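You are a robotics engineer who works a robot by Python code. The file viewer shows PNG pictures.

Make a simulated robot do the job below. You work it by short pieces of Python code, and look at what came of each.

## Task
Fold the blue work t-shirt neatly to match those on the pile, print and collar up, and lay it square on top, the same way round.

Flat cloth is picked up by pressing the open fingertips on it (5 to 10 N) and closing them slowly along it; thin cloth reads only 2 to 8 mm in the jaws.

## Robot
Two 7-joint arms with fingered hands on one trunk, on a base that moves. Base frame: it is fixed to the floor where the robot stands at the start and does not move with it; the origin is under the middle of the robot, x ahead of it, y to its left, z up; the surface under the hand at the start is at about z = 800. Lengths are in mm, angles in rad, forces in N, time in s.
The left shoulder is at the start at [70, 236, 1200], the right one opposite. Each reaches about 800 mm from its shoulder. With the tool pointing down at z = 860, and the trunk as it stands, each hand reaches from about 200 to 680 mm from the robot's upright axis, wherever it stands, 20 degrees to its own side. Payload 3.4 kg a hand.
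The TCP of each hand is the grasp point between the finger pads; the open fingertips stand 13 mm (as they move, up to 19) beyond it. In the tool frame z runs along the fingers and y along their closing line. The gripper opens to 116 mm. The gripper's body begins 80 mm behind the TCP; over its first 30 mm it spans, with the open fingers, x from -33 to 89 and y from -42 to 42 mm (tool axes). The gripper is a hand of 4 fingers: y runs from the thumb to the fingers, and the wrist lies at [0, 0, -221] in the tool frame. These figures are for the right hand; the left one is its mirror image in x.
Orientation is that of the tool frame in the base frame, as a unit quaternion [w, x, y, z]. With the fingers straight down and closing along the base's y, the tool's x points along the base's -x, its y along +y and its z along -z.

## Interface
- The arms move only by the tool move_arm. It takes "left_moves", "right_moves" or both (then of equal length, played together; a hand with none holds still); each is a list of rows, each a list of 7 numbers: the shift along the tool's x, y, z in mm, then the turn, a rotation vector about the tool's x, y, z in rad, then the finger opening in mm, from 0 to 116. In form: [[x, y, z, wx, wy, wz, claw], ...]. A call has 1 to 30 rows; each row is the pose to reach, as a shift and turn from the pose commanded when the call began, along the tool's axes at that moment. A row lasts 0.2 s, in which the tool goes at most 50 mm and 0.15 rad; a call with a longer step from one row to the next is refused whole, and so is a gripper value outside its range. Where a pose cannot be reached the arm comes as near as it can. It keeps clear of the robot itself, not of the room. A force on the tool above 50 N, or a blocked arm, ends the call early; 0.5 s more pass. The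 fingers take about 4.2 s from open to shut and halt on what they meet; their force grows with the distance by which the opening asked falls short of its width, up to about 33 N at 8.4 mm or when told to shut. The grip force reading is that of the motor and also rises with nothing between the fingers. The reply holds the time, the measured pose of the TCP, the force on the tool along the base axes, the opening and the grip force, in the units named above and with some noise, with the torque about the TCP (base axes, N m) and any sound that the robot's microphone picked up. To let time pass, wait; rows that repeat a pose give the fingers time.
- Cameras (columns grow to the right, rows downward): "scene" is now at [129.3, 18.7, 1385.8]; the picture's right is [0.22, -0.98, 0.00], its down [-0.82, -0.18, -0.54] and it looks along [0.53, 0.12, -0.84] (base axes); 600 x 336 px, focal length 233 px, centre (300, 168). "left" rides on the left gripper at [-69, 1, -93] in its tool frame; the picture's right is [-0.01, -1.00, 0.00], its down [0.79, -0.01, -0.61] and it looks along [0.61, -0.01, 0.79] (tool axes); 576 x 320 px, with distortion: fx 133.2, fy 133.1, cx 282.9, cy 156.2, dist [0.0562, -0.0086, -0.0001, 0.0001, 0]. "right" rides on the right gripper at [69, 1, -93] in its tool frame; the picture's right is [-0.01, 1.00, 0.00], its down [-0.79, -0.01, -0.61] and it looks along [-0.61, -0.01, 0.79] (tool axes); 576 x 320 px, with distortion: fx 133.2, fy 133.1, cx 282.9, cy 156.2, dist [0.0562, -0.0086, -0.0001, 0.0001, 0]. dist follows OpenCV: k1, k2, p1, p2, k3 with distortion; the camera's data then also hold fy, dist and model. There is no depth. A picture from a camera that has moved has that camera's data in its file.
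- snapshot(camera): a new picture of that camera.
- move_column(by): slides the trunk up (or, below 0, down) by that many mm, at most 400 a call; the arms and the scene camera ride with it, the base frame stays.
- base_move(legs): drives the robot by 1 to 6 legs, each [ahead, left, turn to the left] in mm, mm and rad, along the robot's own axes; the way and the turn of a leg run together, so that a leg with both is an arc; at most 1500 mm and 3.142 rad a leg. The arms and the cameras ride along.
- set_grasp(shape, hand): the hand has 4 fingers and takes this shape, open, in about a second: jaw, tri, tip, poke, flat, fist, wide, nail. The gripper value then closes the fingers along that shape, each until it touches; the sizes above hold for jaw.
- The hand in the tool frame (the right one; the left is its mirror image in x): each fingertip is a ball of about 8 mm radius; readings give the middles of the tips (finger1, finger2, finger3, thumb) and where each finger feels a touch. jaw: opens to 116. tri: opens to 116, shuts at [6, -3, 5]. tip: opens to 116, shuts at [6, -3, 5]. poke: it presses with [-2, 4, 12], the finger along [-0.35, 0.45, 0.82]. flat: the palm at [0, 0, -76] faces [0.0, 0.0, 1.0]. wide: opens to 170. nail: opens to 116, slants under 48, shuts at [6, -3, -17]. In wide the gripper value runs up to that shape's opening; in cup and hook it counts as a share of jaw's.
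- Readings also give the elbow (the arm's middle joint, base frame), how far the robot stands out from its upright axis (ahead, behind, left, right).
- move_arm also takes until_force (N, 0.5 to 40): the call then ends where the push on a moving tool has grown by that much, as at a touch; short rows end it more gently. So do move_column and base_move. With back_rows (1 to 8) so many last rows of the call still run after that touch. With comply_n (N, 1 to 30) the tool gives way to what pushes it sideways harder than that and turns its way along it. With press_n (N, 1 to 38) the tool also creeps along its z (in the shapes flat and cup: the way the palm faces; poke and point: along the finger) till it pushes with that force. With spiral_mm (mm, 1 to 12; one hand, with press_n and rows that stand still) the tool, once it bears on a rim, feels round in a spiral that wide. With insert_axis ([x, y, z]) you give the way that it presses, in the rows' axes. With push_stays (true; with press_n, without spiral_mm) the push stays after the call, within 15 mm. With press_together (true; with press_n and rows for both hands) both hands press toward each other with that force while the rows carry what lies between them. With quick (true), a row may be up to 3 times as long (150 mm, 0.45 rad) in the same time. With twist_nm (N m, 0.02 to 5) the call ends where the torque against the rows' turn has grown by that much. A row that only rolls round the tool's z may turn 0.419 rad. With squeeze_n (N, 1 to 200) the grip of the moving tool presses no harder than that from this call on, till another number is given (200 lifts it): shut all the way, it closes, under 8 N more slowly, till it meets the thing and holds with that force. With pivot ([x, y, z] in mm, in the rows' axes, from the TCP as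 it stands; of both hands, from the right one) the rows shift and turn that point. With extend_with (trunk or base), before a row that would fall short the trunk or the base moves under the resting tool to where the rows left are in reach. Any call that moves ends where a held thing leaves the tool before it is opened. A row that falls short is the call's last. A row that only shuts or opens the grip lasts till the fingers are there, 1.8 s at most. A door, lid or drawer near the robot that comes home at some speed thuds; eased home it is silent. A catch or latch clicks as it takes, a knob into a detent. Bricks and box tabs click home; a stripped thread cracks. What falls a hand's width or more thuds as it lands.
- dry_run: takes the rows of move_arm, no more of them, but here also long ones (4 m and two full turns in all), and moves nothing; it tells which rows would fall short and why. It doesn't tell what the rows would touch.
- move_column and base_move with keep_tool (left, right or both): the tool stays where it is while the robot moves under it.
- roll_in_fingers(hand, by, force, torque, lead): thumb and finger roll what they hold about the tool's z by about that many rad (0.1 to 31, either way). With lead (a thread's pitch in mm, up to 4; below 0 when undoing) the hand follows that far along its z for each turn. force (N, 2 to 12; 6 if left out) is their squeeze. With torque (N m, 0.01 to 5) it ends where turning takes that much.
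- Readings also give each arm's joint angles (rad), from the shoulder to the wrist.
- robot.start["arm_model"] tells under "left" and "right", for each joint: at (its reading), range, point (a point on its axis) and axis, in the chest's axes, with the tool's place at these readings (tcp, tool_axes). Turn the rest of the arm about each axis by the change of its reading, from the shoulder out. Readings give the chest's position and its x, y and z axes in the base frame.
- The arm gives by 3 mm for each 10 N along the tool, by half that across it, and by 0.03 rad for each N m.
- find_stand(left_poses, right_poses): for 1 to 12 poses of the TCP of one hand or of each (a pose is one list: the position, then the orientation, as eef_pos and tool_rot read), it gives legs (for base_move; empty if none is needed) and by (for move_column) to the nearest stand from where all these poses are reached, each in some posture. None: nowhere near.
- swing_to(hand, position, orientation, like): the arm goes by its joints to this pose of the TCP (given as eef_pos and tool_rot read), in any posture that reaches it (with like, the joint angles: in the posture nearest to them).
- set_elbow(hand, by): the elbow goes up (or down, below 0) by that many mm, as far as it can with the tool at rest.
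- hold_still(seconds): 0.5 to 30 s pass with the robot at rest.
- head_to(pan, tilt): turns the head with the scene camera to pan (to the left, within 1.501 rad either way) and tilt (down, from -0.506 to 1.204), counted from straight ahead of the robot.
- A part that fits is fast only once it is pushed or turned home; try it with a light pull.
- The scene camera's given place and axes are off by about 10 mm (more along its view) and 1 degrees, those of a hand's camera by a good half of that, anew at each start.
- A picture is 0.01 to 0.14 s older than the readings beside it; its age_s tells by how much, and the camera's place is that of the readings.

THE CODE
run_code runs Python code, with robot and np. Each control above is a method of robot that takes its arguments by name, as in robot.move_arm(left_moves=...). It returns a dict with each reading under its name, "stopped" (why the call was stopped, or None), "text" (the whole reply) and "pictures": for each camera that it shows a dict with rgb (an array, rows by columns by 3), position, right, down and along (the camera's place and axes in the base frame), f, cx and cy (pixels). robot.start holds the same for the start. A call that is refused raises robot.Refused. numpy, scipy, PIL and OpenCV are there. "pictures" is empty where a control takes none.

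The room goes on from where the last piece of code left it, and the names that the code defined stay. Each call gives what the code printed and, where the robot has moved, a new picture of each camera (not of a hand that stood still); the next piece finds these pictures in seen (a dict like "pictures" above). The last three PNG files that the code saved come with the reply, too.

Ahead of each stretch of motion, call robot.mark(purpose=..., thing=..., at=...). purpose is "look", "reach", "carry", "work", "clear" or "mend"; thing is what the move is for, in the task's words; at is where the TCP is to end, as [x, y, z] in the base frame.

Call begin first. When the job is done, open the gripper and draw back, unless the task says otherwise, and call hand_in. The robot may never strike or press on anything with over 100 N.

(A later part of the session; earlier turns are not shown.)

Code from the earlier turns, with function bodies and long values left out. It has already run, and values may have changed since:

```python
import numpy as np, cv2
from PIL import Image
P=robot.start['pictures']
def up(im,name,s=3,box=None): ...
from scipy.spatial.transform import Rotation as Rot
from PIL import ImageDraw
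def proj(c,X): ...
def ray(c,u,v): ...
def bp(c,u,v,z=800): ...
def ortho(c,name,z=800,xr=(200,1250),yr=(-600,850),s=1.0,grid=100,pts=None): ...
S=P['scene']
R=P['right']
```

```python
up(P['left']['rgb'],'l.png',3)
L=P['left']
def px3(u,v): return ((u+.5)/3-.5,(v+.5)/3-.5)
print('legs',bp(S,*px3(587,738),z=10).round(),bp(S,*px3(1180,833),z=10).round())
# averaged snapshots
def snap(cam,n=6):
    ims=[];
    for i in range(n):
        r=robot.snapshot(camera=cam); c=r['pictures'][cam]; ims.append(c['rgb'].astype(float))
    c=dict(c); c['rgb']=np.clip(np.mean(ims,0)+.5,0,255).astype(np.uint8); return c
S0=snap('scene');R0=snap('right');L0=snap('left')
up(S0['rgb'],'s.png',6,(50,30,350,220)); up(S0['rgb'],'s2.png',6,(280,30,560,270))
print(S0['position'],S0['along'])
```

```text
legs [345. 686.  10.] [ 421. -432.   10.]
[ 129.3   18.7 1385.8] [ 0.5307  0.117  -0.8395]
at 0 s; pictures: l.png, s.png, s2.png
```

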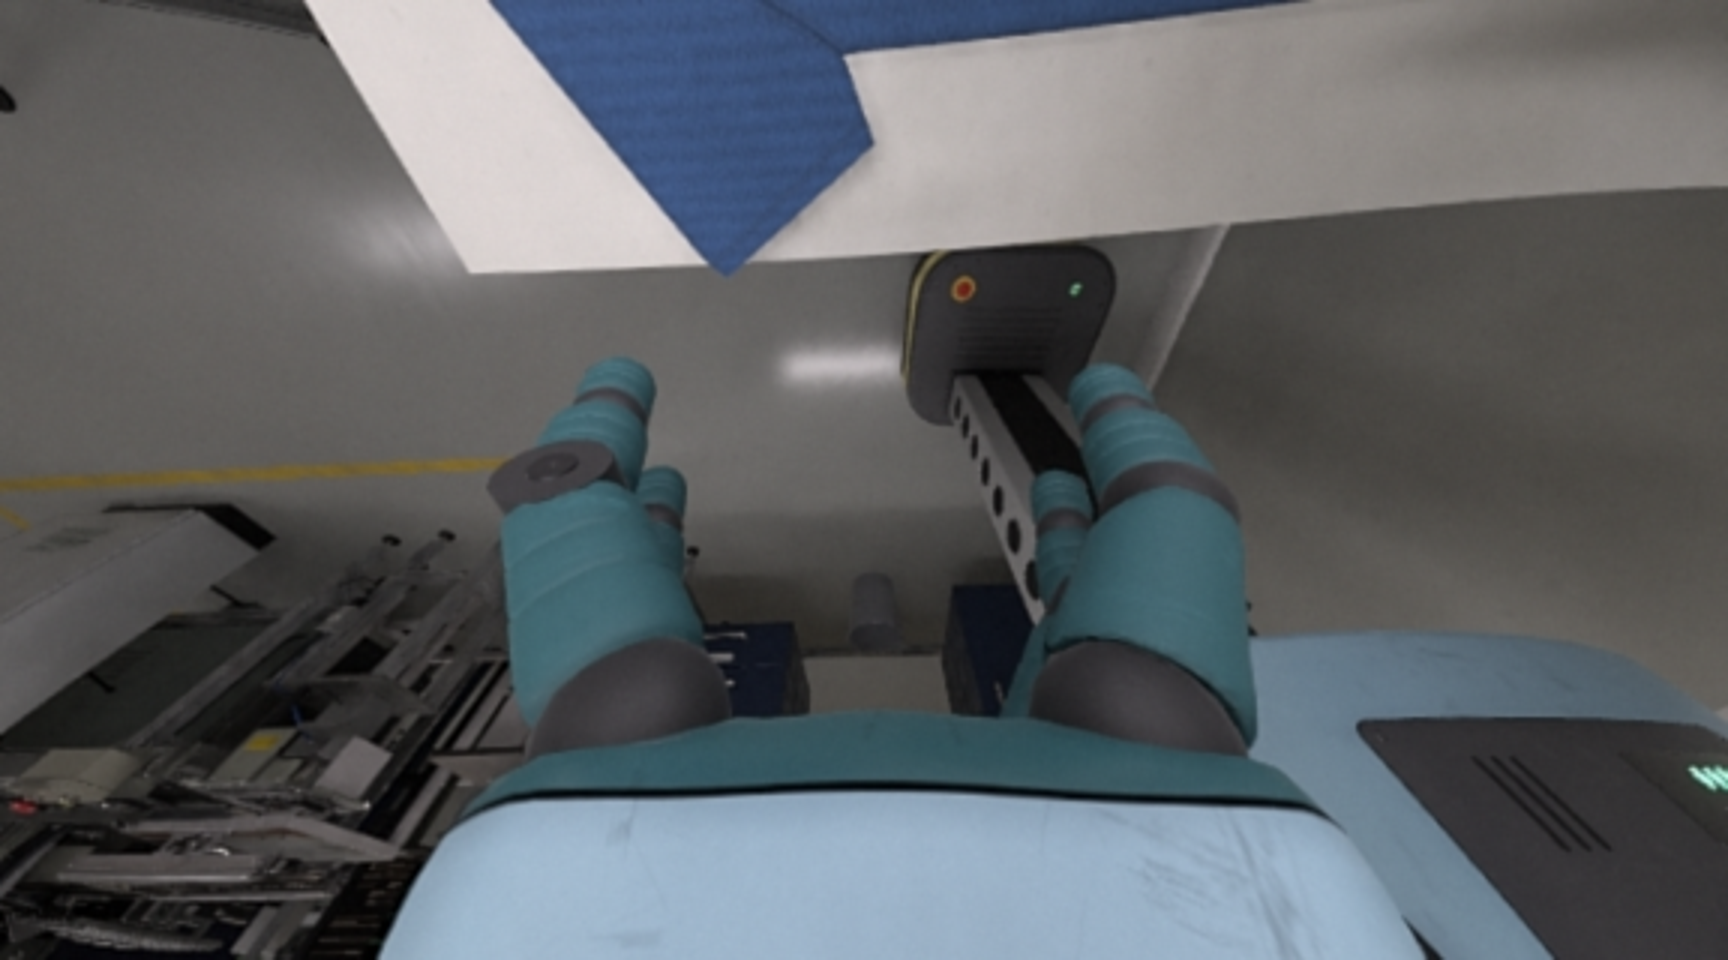

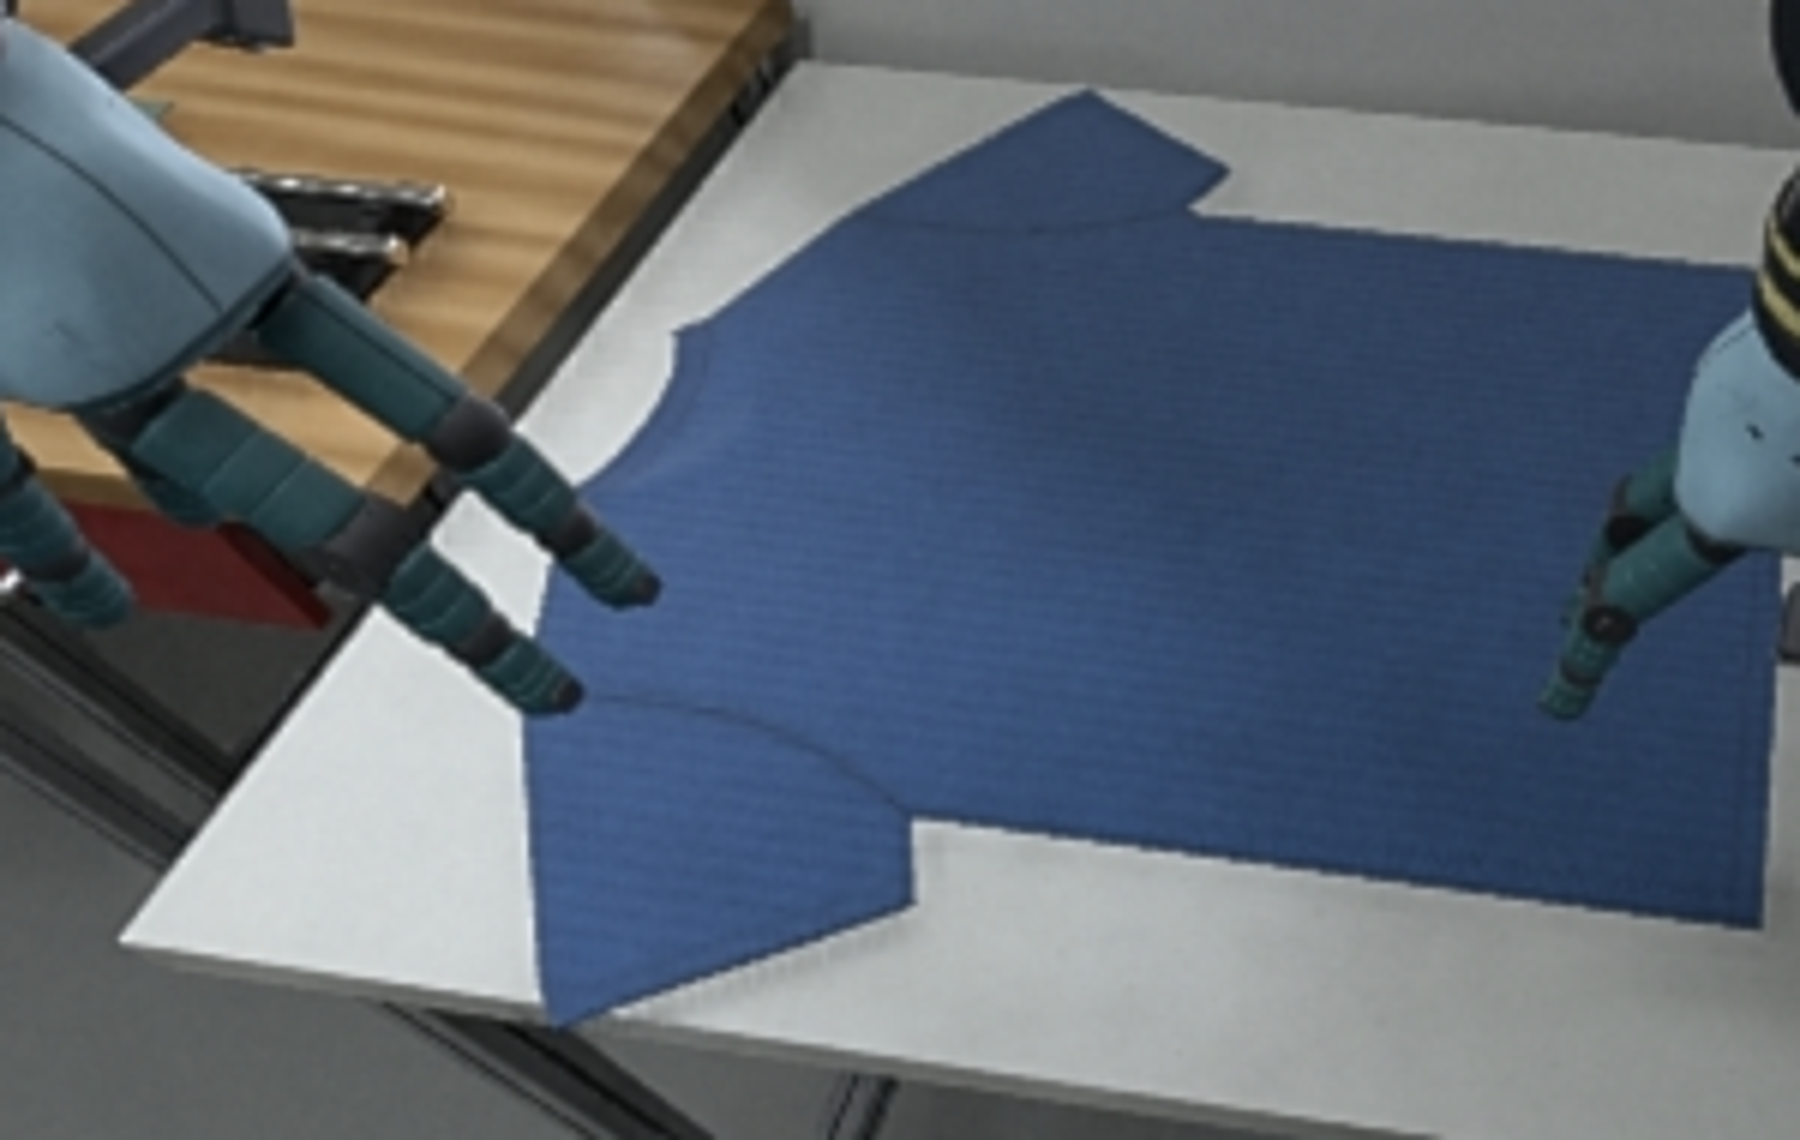

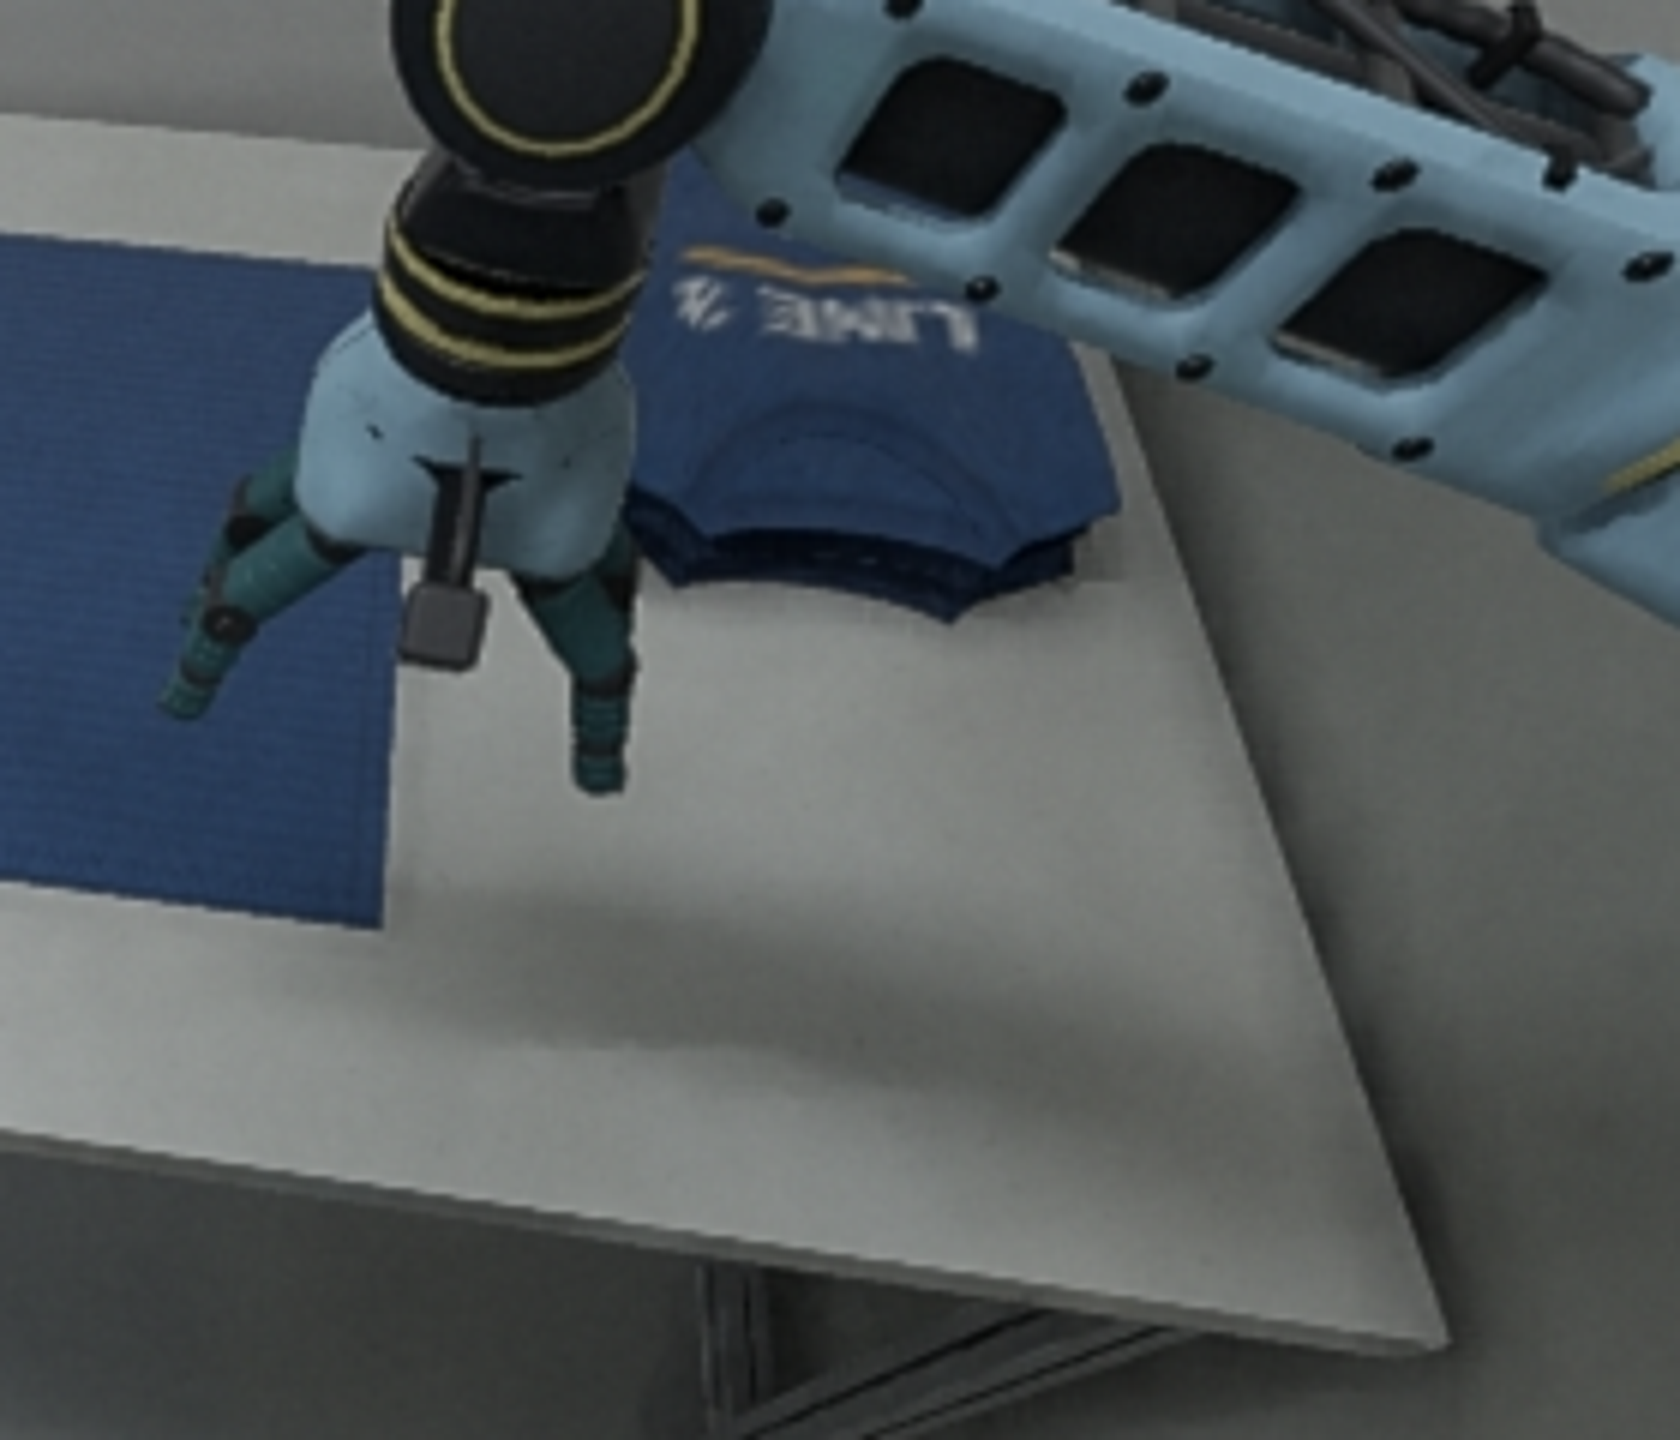

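```python
from scipy.optimize import least_squares
for z in (150,200,250,300):
    print(z,[bp(L,*px3(*p),z=z).round()[:2].tolist() for p in [(955,375),(1035,375),(945,252),(1085,246),(905,370),(1114,285)]])
# column edge: near-left front edge passes (955,375)->(1030,565)? and (980,375)
def tri_vert(c,p1,p2):
    r1=ray(c,*px3(*p1)); r2=ray(c,*px3(*p2)); return r1/r1[2],r2/r2[2]
print(tri_vert(L,(980,375),(1040,480)))
def pS(u,v): return ((u+.5)/6-.5+50,(v+.5)/6-.5+30)
def pS2(u,v): return ((u+.5)/6-.5+280,(v+.5)/6-.5+30)
obs={ # name: {cam:(u,v)}
'hemN':{'scene':pS(1762,929),'right':px3(818,328)},
'armN':{'scene':pS(912,815),'right':px3(1414,267),'left':px3(845,53)},
'cuffN1':{'scene':pS(915,904),'right':px3(1436,188),'left':px3(874,144)},
'cuffN2':{'scene':pS(552,1030),'left':px3(727,277)},
'neckF':{'scene':pS(674,331),'right':px3(1480,560)},
'tNL':{'scene':pS(119,939),'left':px3(470,272)},
'tNR':{'scene':pS2(1449,1341),'right':px3(92,173)},
'tFL':{'scene':pS(797,60),'right':px3(1343,690)},
}
def corr(c,p):
    c=dict(c); M=np.stack([c['right'],c['down'],c['along']],1)
    c['position']=c['position']+M@p[:3]
    M2=M@Rot.from_rotvec(p[3:6]).as_matrix()
    c['right'],c['down'],c['along']=M2.T
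    return c
names=list(obs)
cams={'scene':S,'right':R,'left':L}
def toolM(q): return Rot.from_quat([q[1],q[2],q[3],q[0]]).as_matrix()
st=robot.start
def tipw(st,h,i): return np.array(st[h+'_eef_pos'])+toolM(st[h+'_tool_rot'])@np.array(st[h+'_fingertips'][i])
for h in ('left','right'):
    for i in range(4):
        t=tipw(st,h,i); print(h,i,t.round(),'scene6',((proj(S,t)-[50,30]+.5)*6).round(),((proj(S,t)-[280,30]+.5)*6).round(),'own',((proj(cams[h],t)+.5)*3).round())
def res(v):
    C={k:corr(cams[k],v[6*i:6*i+6]) for i,k in enumerate(cams)}
    r=[]
    for j,n in enumerate(names):
        X=np.r_[v[19+2*j:21+2*j],v[18]+(0 if n[0]=='t' else 2)]
        for k,uv in obs[n].items(): r+=list((proj(C[k],X)-uv)/(0.4 if n!='tFL' else 1.5))
    r+=list(v[:3]/[7,7,12])+list(v[3:6]/0.012)
    for i in (1,2): r+=list(v[6*i:6*i+3]/4)+list(v[6*i+3:6*i+6]/0.007)
    r.append((v[18]-800)/3)
    return np.array(r)
v0=np.r_[np.zeros(18),800,np.concatenate([bp(S,*obs[n]['scene'])[:2] for n in names])]
o=least_squares(res,v0,x_scale=np.r_[[1,1,1,.002,.002,.002]*3,np.ones(len(v0)-18)])
print(o.cost,o.x[:19].round(3)); 
for j,n in enumerate(names): print(n,o.x[19+2*j:21+2*j].round())
CAL={k:o.x[6*i:6*i+6] for i,k in enumerate(cams)}
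```

```text
150 [[-105.0, 76.0], [-105.0, -143.0], [193.0, 152.0], [203.0, -160.0], [-91.0, 215.0], [121.0, -258.0]]
200 [[-83.0, 90.0], [-82.0, -118.0], [202.0, 163.0], [210.0, -134.0], [-69.0, 223.0], [133.0, -228.0]]
250 [[-60.0, 104.0], [-60.0, -94.0], [210.0, 173.0], [218.0, -109.0], [-47.0, 231.0], [145.0, -198.0]]
300 [[-38.0, 118.0], [-37.0, -69.0], [218.0, 184.0], [226.0, -83.0], [-25.0, 238.0], [156.0, -168.0]]
(array([0.45005297, 0.35058583, 1.        ]), array([0.80631114, 0.61473401, 1.        ]))
left 0 [ 314.  438. 1097.] scene6 [178. 575.] [-1202.   575.] own [600. 396.]
left 1 [ 276.  438. 1097.] scene6 [ 74. 683.] [-1306.   683.] own [646. 503.]
left 2 [ 277.  306. 1096.] scene6 [525. 768.] [-855.  768.] own [1055.  503.]
left 3 [ 315.  306. 1097.] scene6 [604. 654.] [-776.  654.] own [1101.  400.]
right 0 [ 392.   59. 1019.] scene6 [1555.  758.] [175. 758.] own [1099.  393.]
right 1 [ 430.   59. 1020.] scene6 [1577.  668.] [197. 668.] own [1055.  502.]
right 2 [ 430.  -73. 1019.] scene6 [1974.  736.] [594. 736.] own [645. 504.]
right 3 [ 392.  -73. 1020.] scene6 [1970.  832.] [590. 832.] own [597. 397.]
5.5627539781238395 [-2.26500e+00  1.24350e+01  9.54000e+00 -1.50000e-02 -0.00000e+00
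 -3.00000e-03 -2.30000e-02  2.42800e+00  4.25000e-01  1.00000e-03
 -1.00000e-03  2.00000e-03  7.50000e-02  6.04000e-01 -1.98500e+00
  0.00000e+00  2.00000e-03 -1.00000e-03  8.00015e+02]
hemN [446. -32.]
armN [416. 377.]
cuffN1 [371. 354.]
cuffN2 [278. 482.]
neckF [714. 676.]
tNL [275. 703.]
tNR [ 356. -464.]
tFL [1015.  746.]
at 0 s; pictures: none, as the robot has not moved
```

```python
Sc=corr(S0,CAL['scene']); Rc=corr(R0,CAL['right']); Lc=corr(L0,CAL['left'])
print((proj(Sc,[tipw(st,'left',2),tipw(st,'left',3),tipw(st,'right',0),tipw(st,'right',3)])-[50,30]+.5)*6)
sh=dict(hemN=(1762,929),armN=(912,815),cuffN1=(915,904),cuffN2=(552,1030),shN=(521,700),neckF=(674,331),neckF2=(712,322),shF=(858,211),cuffF2=(1089,89),cuffF1=(1232,170),armF=(1187,207),armF2=(1203,217),sideF=(1750,268),tFL=(797,60),tF=(1790,150),tNL=(119,939))
W={k:bp(Sc,*pS(*v),z=802) for k,v in sh.items()}
W['hemF']=bp(Rc,*px3(860,652),z=802); W['neckN']=bp(Rc,*px3(1623,443),z=802); W['tNR']=bp(Sc,*pS2(1449,1341))
for k,v in W.items(): print(k,v.round())
for a,b in [('hemN','armN'),('sideF','armF2'),('tNR','tNL'),('tF','tFL')]:
    d=W[b]-W[a]; print(a,b,np.degrees(np.arctan2(d[1],d[0]))-90,np.linalg.norm(d))
for a,b in [('hemN','hemF'),('cuffN2','cuffF2'),('cuffN1','cuffF1'),('armN','armF'),('neckN','neckF')]:
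    d=W[b]-W[a]; print(a,b,np.degrees(np.arctan2(d[1],d[0])),np.linalg.norm(d),((W[a]+W[b])/2).round())
for x in (80,110,140): 
    r=ray(Lc,*px3(1400,632)); print('chest bottom',(Lc['position']+r*(x-Lc['position'][0])/r[0]).round())
# pile
def triang(obsl):
    A=np.zeros((3,3));b=np.zeros(3)
    for c,uv in obsl:
        r=ray(c,*uv); r/=np.linalg.norm(r); M=np.eye(3)-np.outer(r,r); A+=M;b+=M@c['position']
    return np.linalg.solve(A,b)
up(R0['rgb'],'r.png',14,(210,165,290,245))
ortho(Sc,'o1.png',z=840,xr=(600,1150),yr=(-500,50),s=2,grid=50);ortho(Rc,'o2.png',z=840,xr=(600,1150),yr=(-500,50),s=2,grid=50)
```

```text
[[ 506.55356282  691.04646691]
 [ 587.92132058  576.8632874 ]
 [1563.81752342  695.70247299]
 [1988.89317742  770.85558996]]
hemN [446. -32. 802.]
armN [417. 377. 802.]
cuffN1 [372. 354. 802.]
cuffN2 [278. 482. 802.]
shN [438. 601. 802.]
neckF [714. 675. 802.]
neckF2 [727. 657. 802.]
shF [850. 620. 802.]
cuffF2 [1019.  524.  802.]
cuffF1 [949. 393. 802.]
armF [903. 409. 802.]
armF2 [895. 395. 802.]
sideF [923.  35. 802.]
tFL [1007.  746.  802.]
tF [1057.   24.  802.]
tNL [275. 701. 802.]
hemF [926.   4. 802.]
neckN [562. 663. 802.]
tNR [ 357. -464.  800.]
hemN armN 3.9822736453511567 409.59470931989415
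sideF armF2 4.356496328670673 361.18270348896834
tNR tNL 4.011422306083759 1167.4067961292235
tF tFL 3.976252024259111 723.8040699405151
hemN hemF 4.222321701694368 481.72473144553993 [686. -14. 802.]
cuffN2 cuffF2 3.243168465251544 742.3638519055087 [649. 503. 802.]
cuffN1 cuffF1 3.851482777566613 578.5254941197719 [660. 373. 802.]
armN armF 3.7707316356498737 487.0624769374174 [660. 393. 802.]
neckN neckF 4.715107397512741 152.01281178494642 [638. 669. 802.]
chest bottom [  80.  -41. 1017.]
chest bottom [ 110.    3. 1036.]
chest bottom [ 140.   46. 1055.]
at 0 s; pictures: r.png, o1.png, o2.png
```

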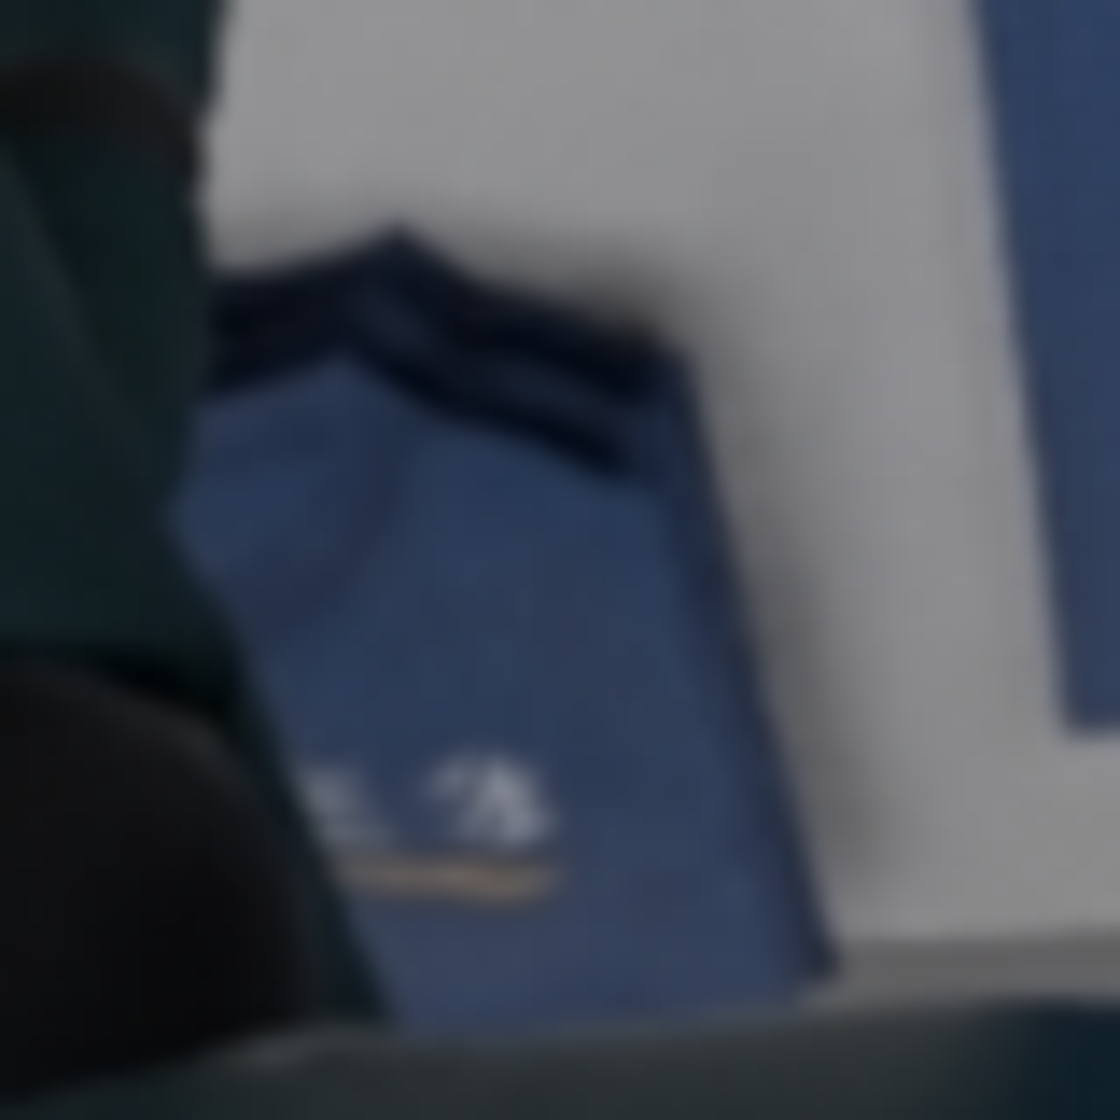

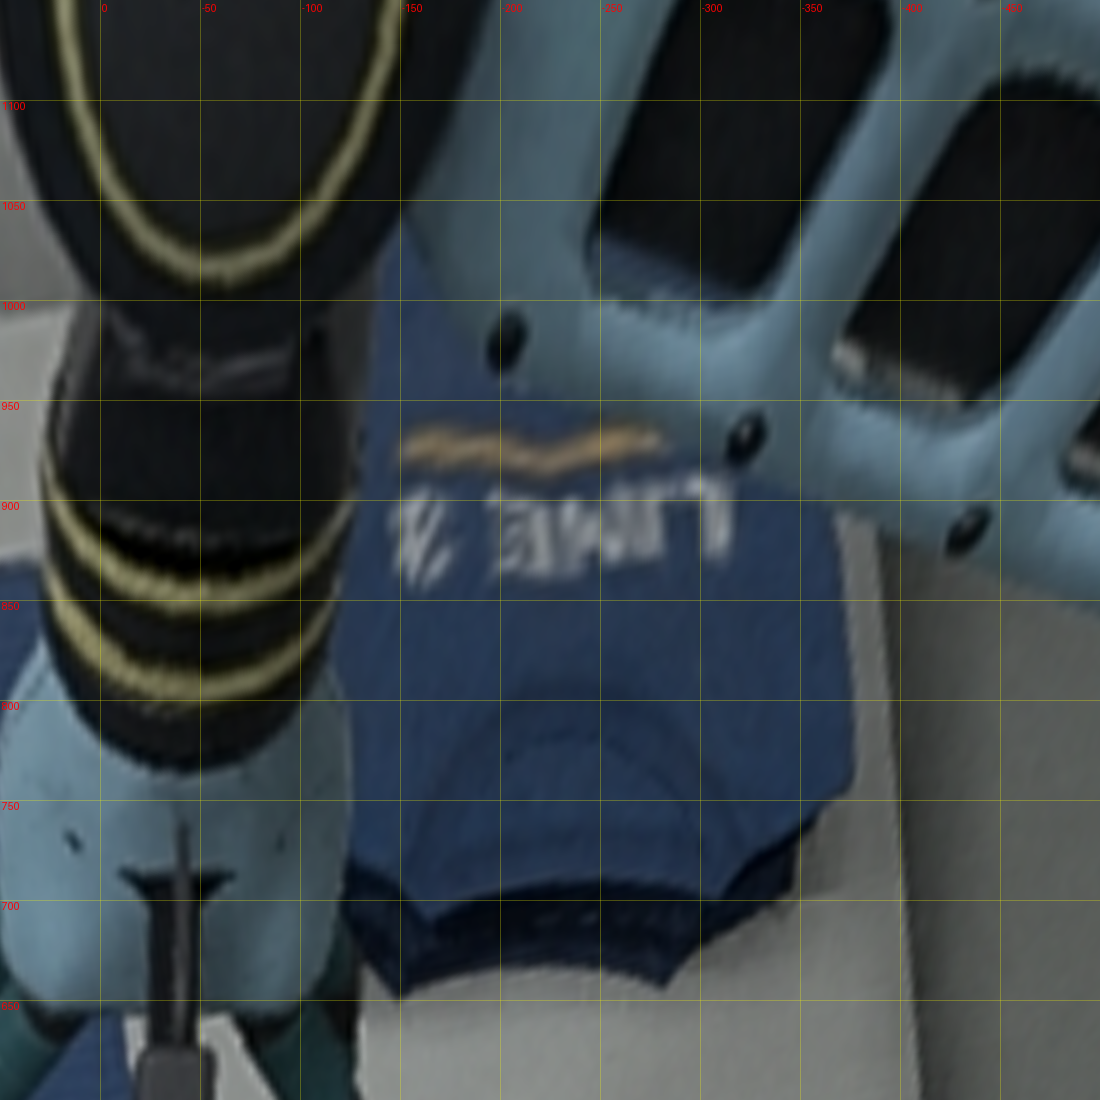

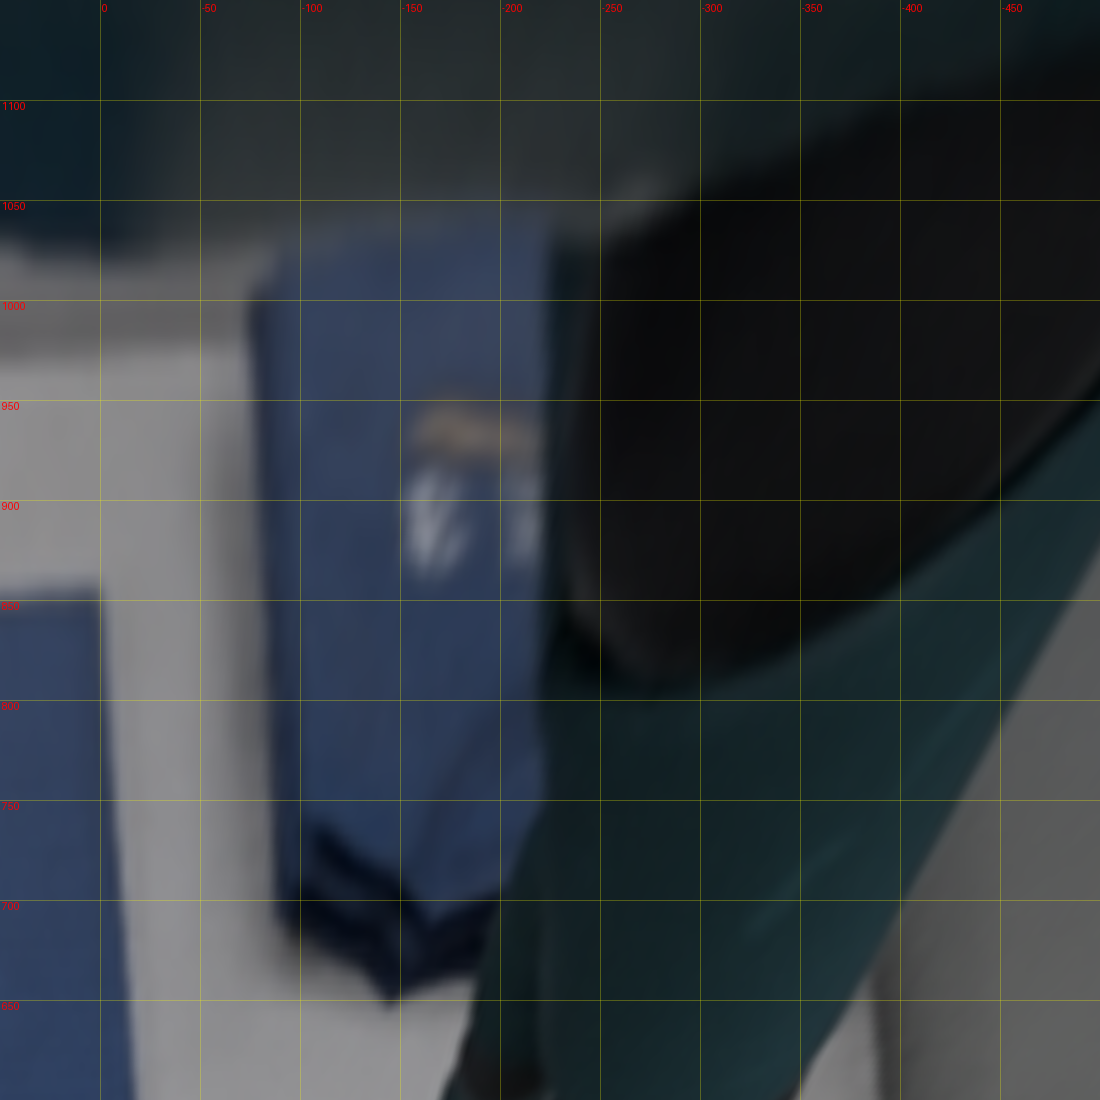

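```python
from scipy.spatial.transform import Slerp
from scipy.interpolate import PchipInterpolator
PSI=np.radians(4.05)
O=np.array([686.,-14.,0]); U=np.array([-np.sin(PSI),np.cos(PSI),0]); V=np.array([np.cos(PSI),np.sin(PSI),0]); Z=np.array([0,0,1.])
def sw(u,w,z): return O+u*U+w*V+z*Z
def uw(p): p=np.asarray(p,float); return np.array([(p-O)@U,(p-O)@V,p[2]])
RD=np.diag([-1.,1,-1])
def ori(tilt=0,yaw=0,flip=False):
    M=Rot.from_euler('z',PSI+np.radians(yaw)).as_matrix()@Rot.from_euler('y',-np.radians(tilt)).as_matrix()@RD
    return M@np.diag([-1.,-1,1]) if flip else M
def quat(M): q=Rot.from_matrix(M).as_quat(); return [q[3],q[0],q[1],q[2]]
last=dict(robot.start)
def upd(r,show=True):
    global last
    last={**last,**r}
    if show:
        print('t',r.get('clock'),'stopped',r['stopped'],'base',last['robot x, y, heading'],'chest z',last['chest position'][2])
        for h in('left','right'):
            print(' ',h,'uwz',uw(last[h+'_eef_pos']).round(1),'zax',toolM(last[h+'_tool_rot'])[:,2].round(2),'F',last[h+'_wrist_force'],'gap',last[h+'_finger_gap'],'gf',last[h+'_gripper_force'],'q',last[h+'_joint angles'])
    return r
def pose(h): return np.array(last[h+'_eef_pos'],float),toolM(last[h+'_tool_rot'])
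def rows_from(h,poses):
    p0,M0=pose(h)
    return [list(map(float,np.r_[M0.T@(p-p0),Rot.from_matrix(M0.T@M).as_rotvec(),np.clip(g,0,116)])) for p,M,g in poses]
def path(h,wps,off=(0,0,0),g0=None):
    # wps: (point, M, gap); 'point' is the tool point off; returns f(s), s in 0..len(wps)
    off=np.array(off,float); p0,M0=pose(h)
    pts=[p0+M0@off]+[np.array(w[0],float) for w in wps]; Ms=[M0]+[w[1] for w in wps]
    gs=[last[h+'_finger_gap'] if g0 is None else g0]+[w[2] for w in wps]
    t=np.arange(len(pts)); fp=PchipInterpolator(t,np.array(pts)); sl=Slerp(t,Rot.from_matrix(np.array(Ms)))
    def f(s):
        s=min(max(s,0),t[-1]); M=sl(s).as_matrix(); return fp(s)-M@off,M,float(np.interp(s,t,gs))
    f.n=t[-1]; return f
def timed(fs,vmax=42,wmax=0.13,nmin=2):
    n=list(fs.values())[0].n; ss=np.linspace(0,n,60*n+1); c=np.zeros(len(ss)-1)
    for f in fs.values():
        ps=[f(s) for s in ss]
        d=np.array([max(np.linalg.norm(b[0]-a[0])/vmax,Rot.from_matrix(a[1].T@b[1]).magnitude()/wmax) for a,b in zip(ps,ps[1:])]); c=np.maximum(c,d)
    C=np.r_[0,np.cumsum(c+1e-6)]; N=max(nmin,int(np.ceil(C[-1]+1.6)))
    w=np.ones(N)
    if N>=5: w[0]=w[-1]=.4; w[1]=w[-2]=.8
    sk=np.interp(np.cumsum(w)/w.sum()*C[-1],C,ss)
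    return {h+'_moves':rows_from(h,[f(s) for s in sk]) for h,f in fs.items()}
def go(rows,**k): return upd(robot.move_arm(**rows,**k))
def dry(rows): print({k:len(v) for k,v in rows.items()},robot.dry_run(**rows)['text'])
def drive(u,w,yaw=0,**k):
    x,y,hd=last['robot x, y, heading']; T=sw(u,w,0)[:2]-[x,y]; th=PSI+np.radians(yaw)-hd
    a=hd+th/2; s=1 if abs(th)<1e-4 else (th/2)/np.sin(th/2)
    leg=[float(s*(T[0]*np.cos(a)+T[1]*np.sin(a))),float(s*(-T[0]*np.sin(a)+T[1]*np.cos(a))),float(th)]
    print('leg',leg); return upd(robot.base_move(legs=[leg],**k))
def csnap(cam,n=4): return corr(snap(cam,n),CAL[cam])
def orthoS(c,name,z=802,ur=(-500,780),wr=(-420,440),s=1.2,grid=50,pts=None):
    ws=np.arange(wr[1],wr[0],-1/s); us=np.arange(ur[1],ur[0],-1/s)
    Wg,Ug=np.meshgrid(ws,us,indexing='ij')
    X=O+Ug[...,None]*U+Wg[...,None]*V+z*Z
    uv=proj(c,X).astype(np.float32); im=cv2.remap(c['rgb'],uv[...,0],uv[...,1],cv2.INTER_CUBIC)
    im=(255*(im/255.)**0.8).astype(np.uint8)
    I=Image.fromarray(im); d=ImageDraw.Draw(I,'RGBA')
    for w in range(int(np.ceil(wr[0]/grid))*grid,wr[1],grid):
        d.line([(0,(wr[1]-w)*s),(I.width,(wr[1]-w)*s)],fill=(255,255,0,45)); d.text((2,(wr[1]-w)*s),str(w),fill=(255,0,0))
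    for u in range(int(np.ceil(ur[0]/grid))*grid,ur[1],grid):
        d.line([((ur[1]-u)*s,0),((ur[1]-u)*s,I.height)],fill=(255,255,0,45)); d.text(((ur[1]-u)*s+2,2),str(u),fill=(255,0,0))
    for p in (pts if pts is not None else []):
        a=(ur[1]-p[0])*s;b=(wr[1]-p[1])*s; d.ellipse([a-3,b-3,a+3,b+3],outline=(255,0,0))
    I.save(name)
for k,v in W.items(): print(k,uw(v).round()[:2],end='; ')
robot.mark(purpose='reach',thing='blue work t-shirt',at=sw(504,-337,860).round().tolist())
r=drive(262,-600)
c=csnap('scene'); orthoS(c,'o1.png',pts=[uw(v) for v in W.values()])
```

```text
hemN [  -1. -241.]; armN [ 409. -241.]; cuffN1 [ 389. -287.]; cuffN2 [ 524. -372.]; shN [ 631. -204.]; neckF [686.  76.]; neckF2 [666.  88.]; shF [621. 209.]; cuffF2 [513. 370.]; cuffF1 [387. 291.]; armF [406. 246.]; armF2 [393. 238.]; sideF [ 32. 239.]; tFL [736. 374.]; tF [ 12. 373.]; tNL [ 742. -360.]; hemF [  1. 241.]; neckN [684. -76.]; tNR [-426. -360.]; leg [78.65947801976071, 203.72337112171502, 0.06968583470577035]
t 2.5 stopped None base [69.1, 210.9, 0.064] chest z 1200.0
  left uwz [ 634.6 -300.5 1102.2] zax [-0. -0. -1.] F [0.4, -0.4, 0.0] gap 116.0 gf 0.1 q [-0.925, 1.41, 1.442, 2.302, 1.855, -2.012, 2.211]
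  right uwz [ 255.4 -186.6 1024.8] zax [-0. -0. -1.] F [-0.3, 0.8, -0.4] gap 116.0 gf 0.1 q [1.562, 0.34, -1.419, 1.765, 1.592, -1.717, -0.145]
at 2 s; pictures: scene, right, left, o1.png
```

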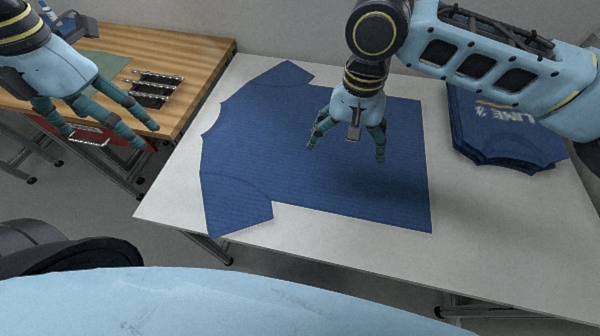

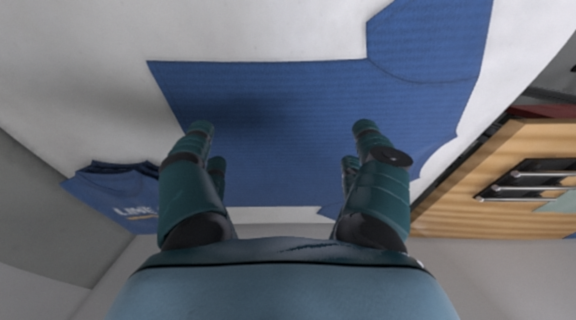

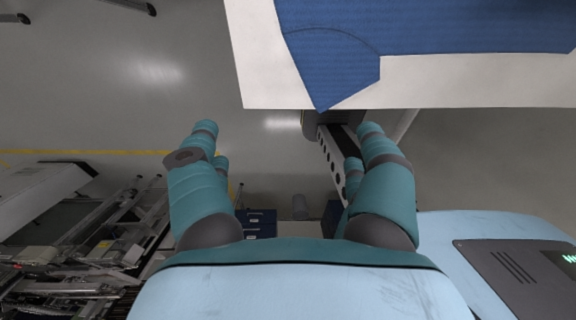

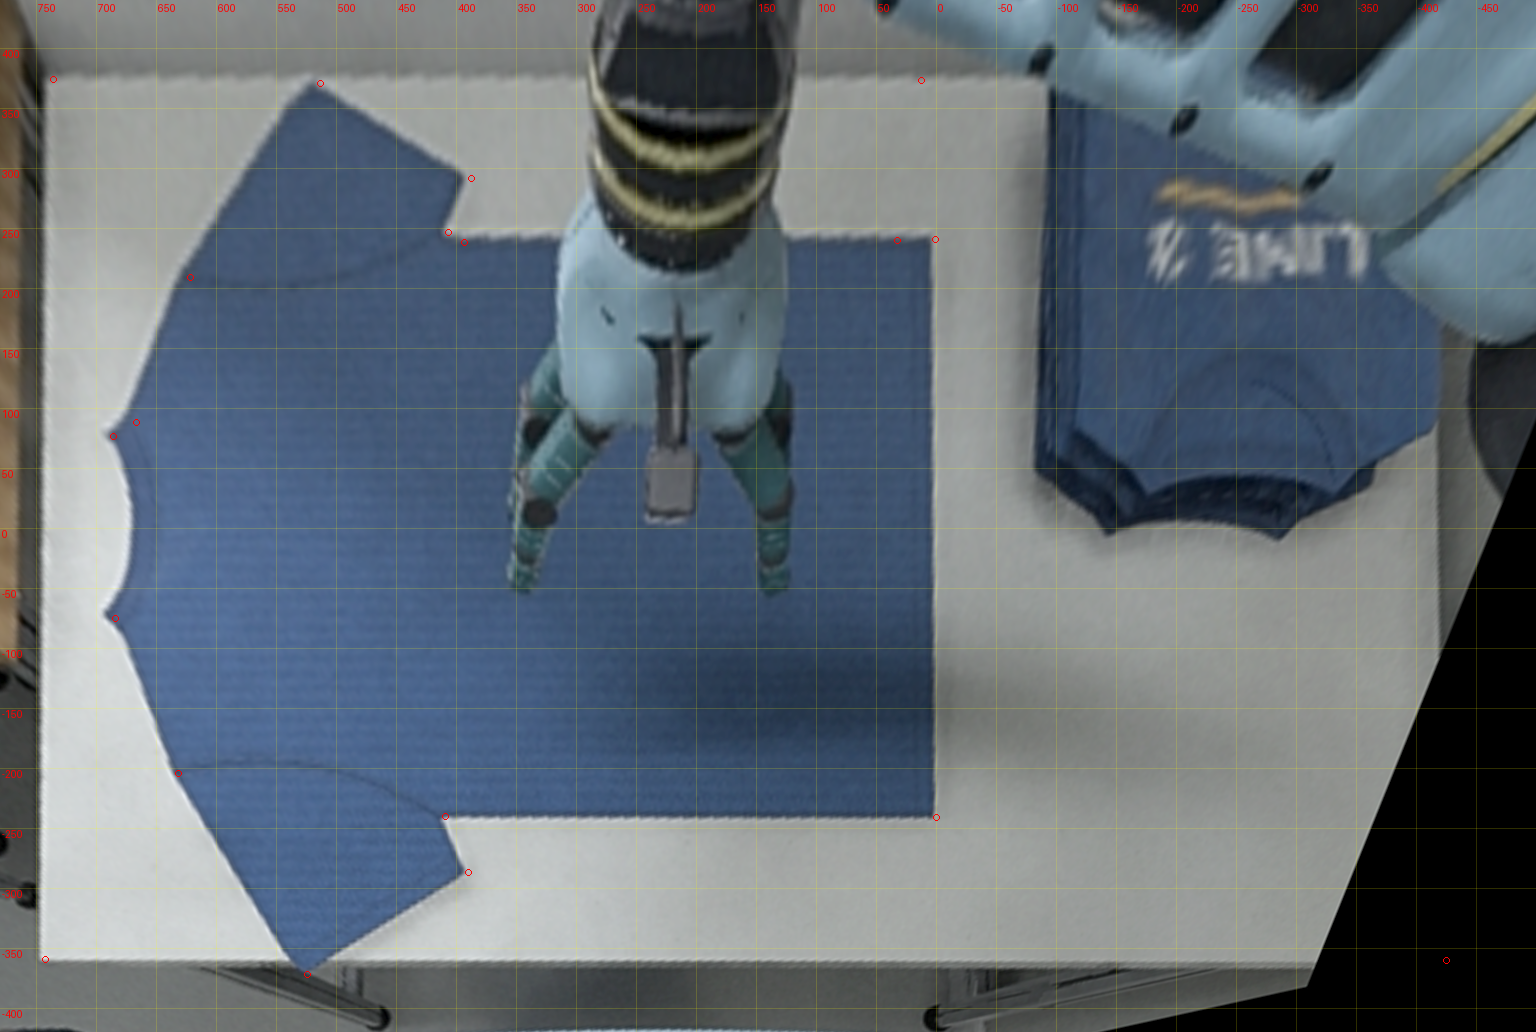

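```python
FAR=(-19,0,5); NEAR=(19,0,5)
fl=path('left',[(sw(525,-330,930),ori(-6),60),(sw(509,-337,835),ori(-8),44)],off=FAR)
fr=path('right',[(sw(70,-222,910),ori(-6),60),(sw(41,-226,835),ori(-8),44)],off=FAR)
rows=timed({'left':fl,'right':fr}); dry(rows)
```

```text
{'left_moves': 10, 'right_moves': 10} left hand would fall short: row 4, 5, 6, 7, 8, 9, 10 (row 4: joint 4 at its end (1 is at the shoulder); short by 21.0 mm and 0.0 rad; another posture of the arm reaches the last pose; with extend_with the robot looks for a place from which the rows are in reach)
left fingertips at the last pose, as now bent (base frame): [[309.0, 535.0, 835.0], [271.0, 532.0, 841.0], [281.0, 401.0, 841.0], [318.0, 404.0, 835.0]]
right fingertips at the last pose, as now bent (base frame): [[415.0, 74.0, 841.0], [452.0, 77.0, 835.0], [461.0, -55.0, 835.0], [424.0, -58.0, 840.0]]
at 2 s; pictures: scene
```

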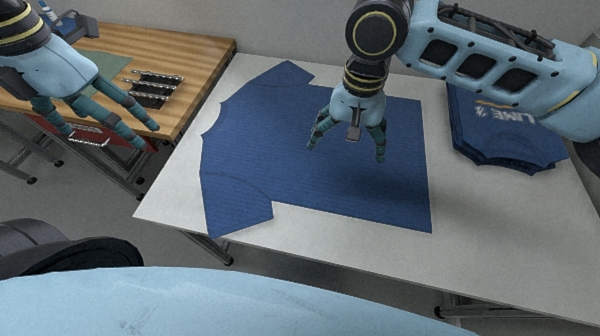

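```python
fl=path('left',[(sw(590,-295,935),ori(-7),65),(sw(509,-337,835),ori(-8),44)],off=FAR)
fr=path('right',[(sw(90,-215,910),ori(-6),65),(sw(41,-226,835),ori(-8),44)],off=FAR)
rows=timed({'left':fl,'right':fr}); dry(rows)
```

```text
{'left_moves': 10, 'right_moves': 10} every row is in reach
left fingertips at the last pose, as now bent (base frame): [[309.0, 535.0, 835.0], [271.0, 532.0, 841.0], [281.0, 401.0, 841.0], [318.0, 404.0, 835.0]]
right fingertips at the last pose, as now bent (base frame): [[415.0, 74.0, 841.0], [452.0, 77.0, 835.0], [461.0, -55.0, 835.0], [424.0, -58.0, 840.0]]
at 2 s; pictures: scene
```

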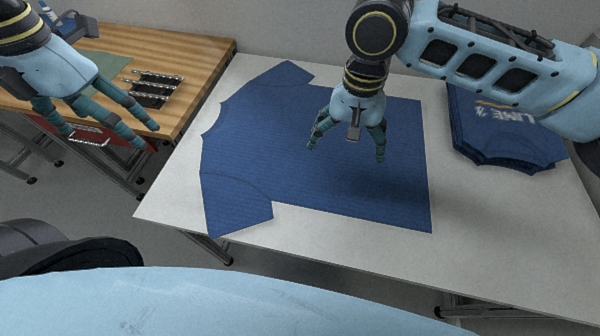

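```python
robot.mark(purpose='reach',thing='blue work t-shirt (near sleeve and hem corner)',at=sw(509,-355,843).round().tolist())
r=go(rows)
print(last['left_fingertips'],last['right_fingertips'])
def tips(h): return [tipw(last,h,i) for i in range(4)]
for h in('left','right'): print(h,[uw(t).round(1).tolist() for t in tips(h)])
cl=csnap('left');cr=csnap('right');c=csnap('scene')
orthoS(cl,'o1.png',ur=(380,640),wr=(-420,-220),s=4,grid=20,pts=[uw(t) for t in tips('left')])
orthoS(cr,'o2.png',ur=(-90,170),wr=(-320,-120),s=4,grid=20,pts=[uw(t) for t in tips('right')])
orthoS(c,'o3.png',z=835,ur=(-450,-30),wr=(-80,400),s=2.5,grid=50)
```

```text
t 5.8 stopped None base [69.1, 210.9, 0.064] chest z 1200.3
  left uwz [ 508.1 -355.2  843.2] zax [-0.14 -0.01 -0.99] F [0.1, 0.0, -0.3] gap 43.4 gf 0.0 q [-1.03, 2.023, 0.377, 2.482, 1.285, -1.011, 2.848]
  right uwz [  40.6 -244.9  843.1] zax [-0.14 -0.01 -0.99] F [0.3, 0.3, -0.1] gap 42.6 gf 0.0 q [1.213, 1.08, -1.634, 2.087, 1.349, -1.396, -0.545]
[[-18.6, 30.0, 5.3], [18.4, 29.6, 5.1], [18.8, -29.9, 5.2], [-18.7, -30.2, 3.9]] [[19.5, 29.5, 4.4], [-18.8, 29.9, 5.7], [-18.8, -29.8, 5.5], [19.0, -30.1, 4.4]]
left [[538.1, -337.5, 835.3], [537.7, -374.1, 840.8], [478.2, -374.6, 840.7], [477.9, -337.3, 836.7]]
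right [[70.2, -264.8, 841.5], [70.5, -227.0, 835.0], [10.8, -227.1, 835.0], [10.6, -264.4, 841.2]]
at 6 s; pictures: scene, right, left, o1.png, o2.png, o3.png
```

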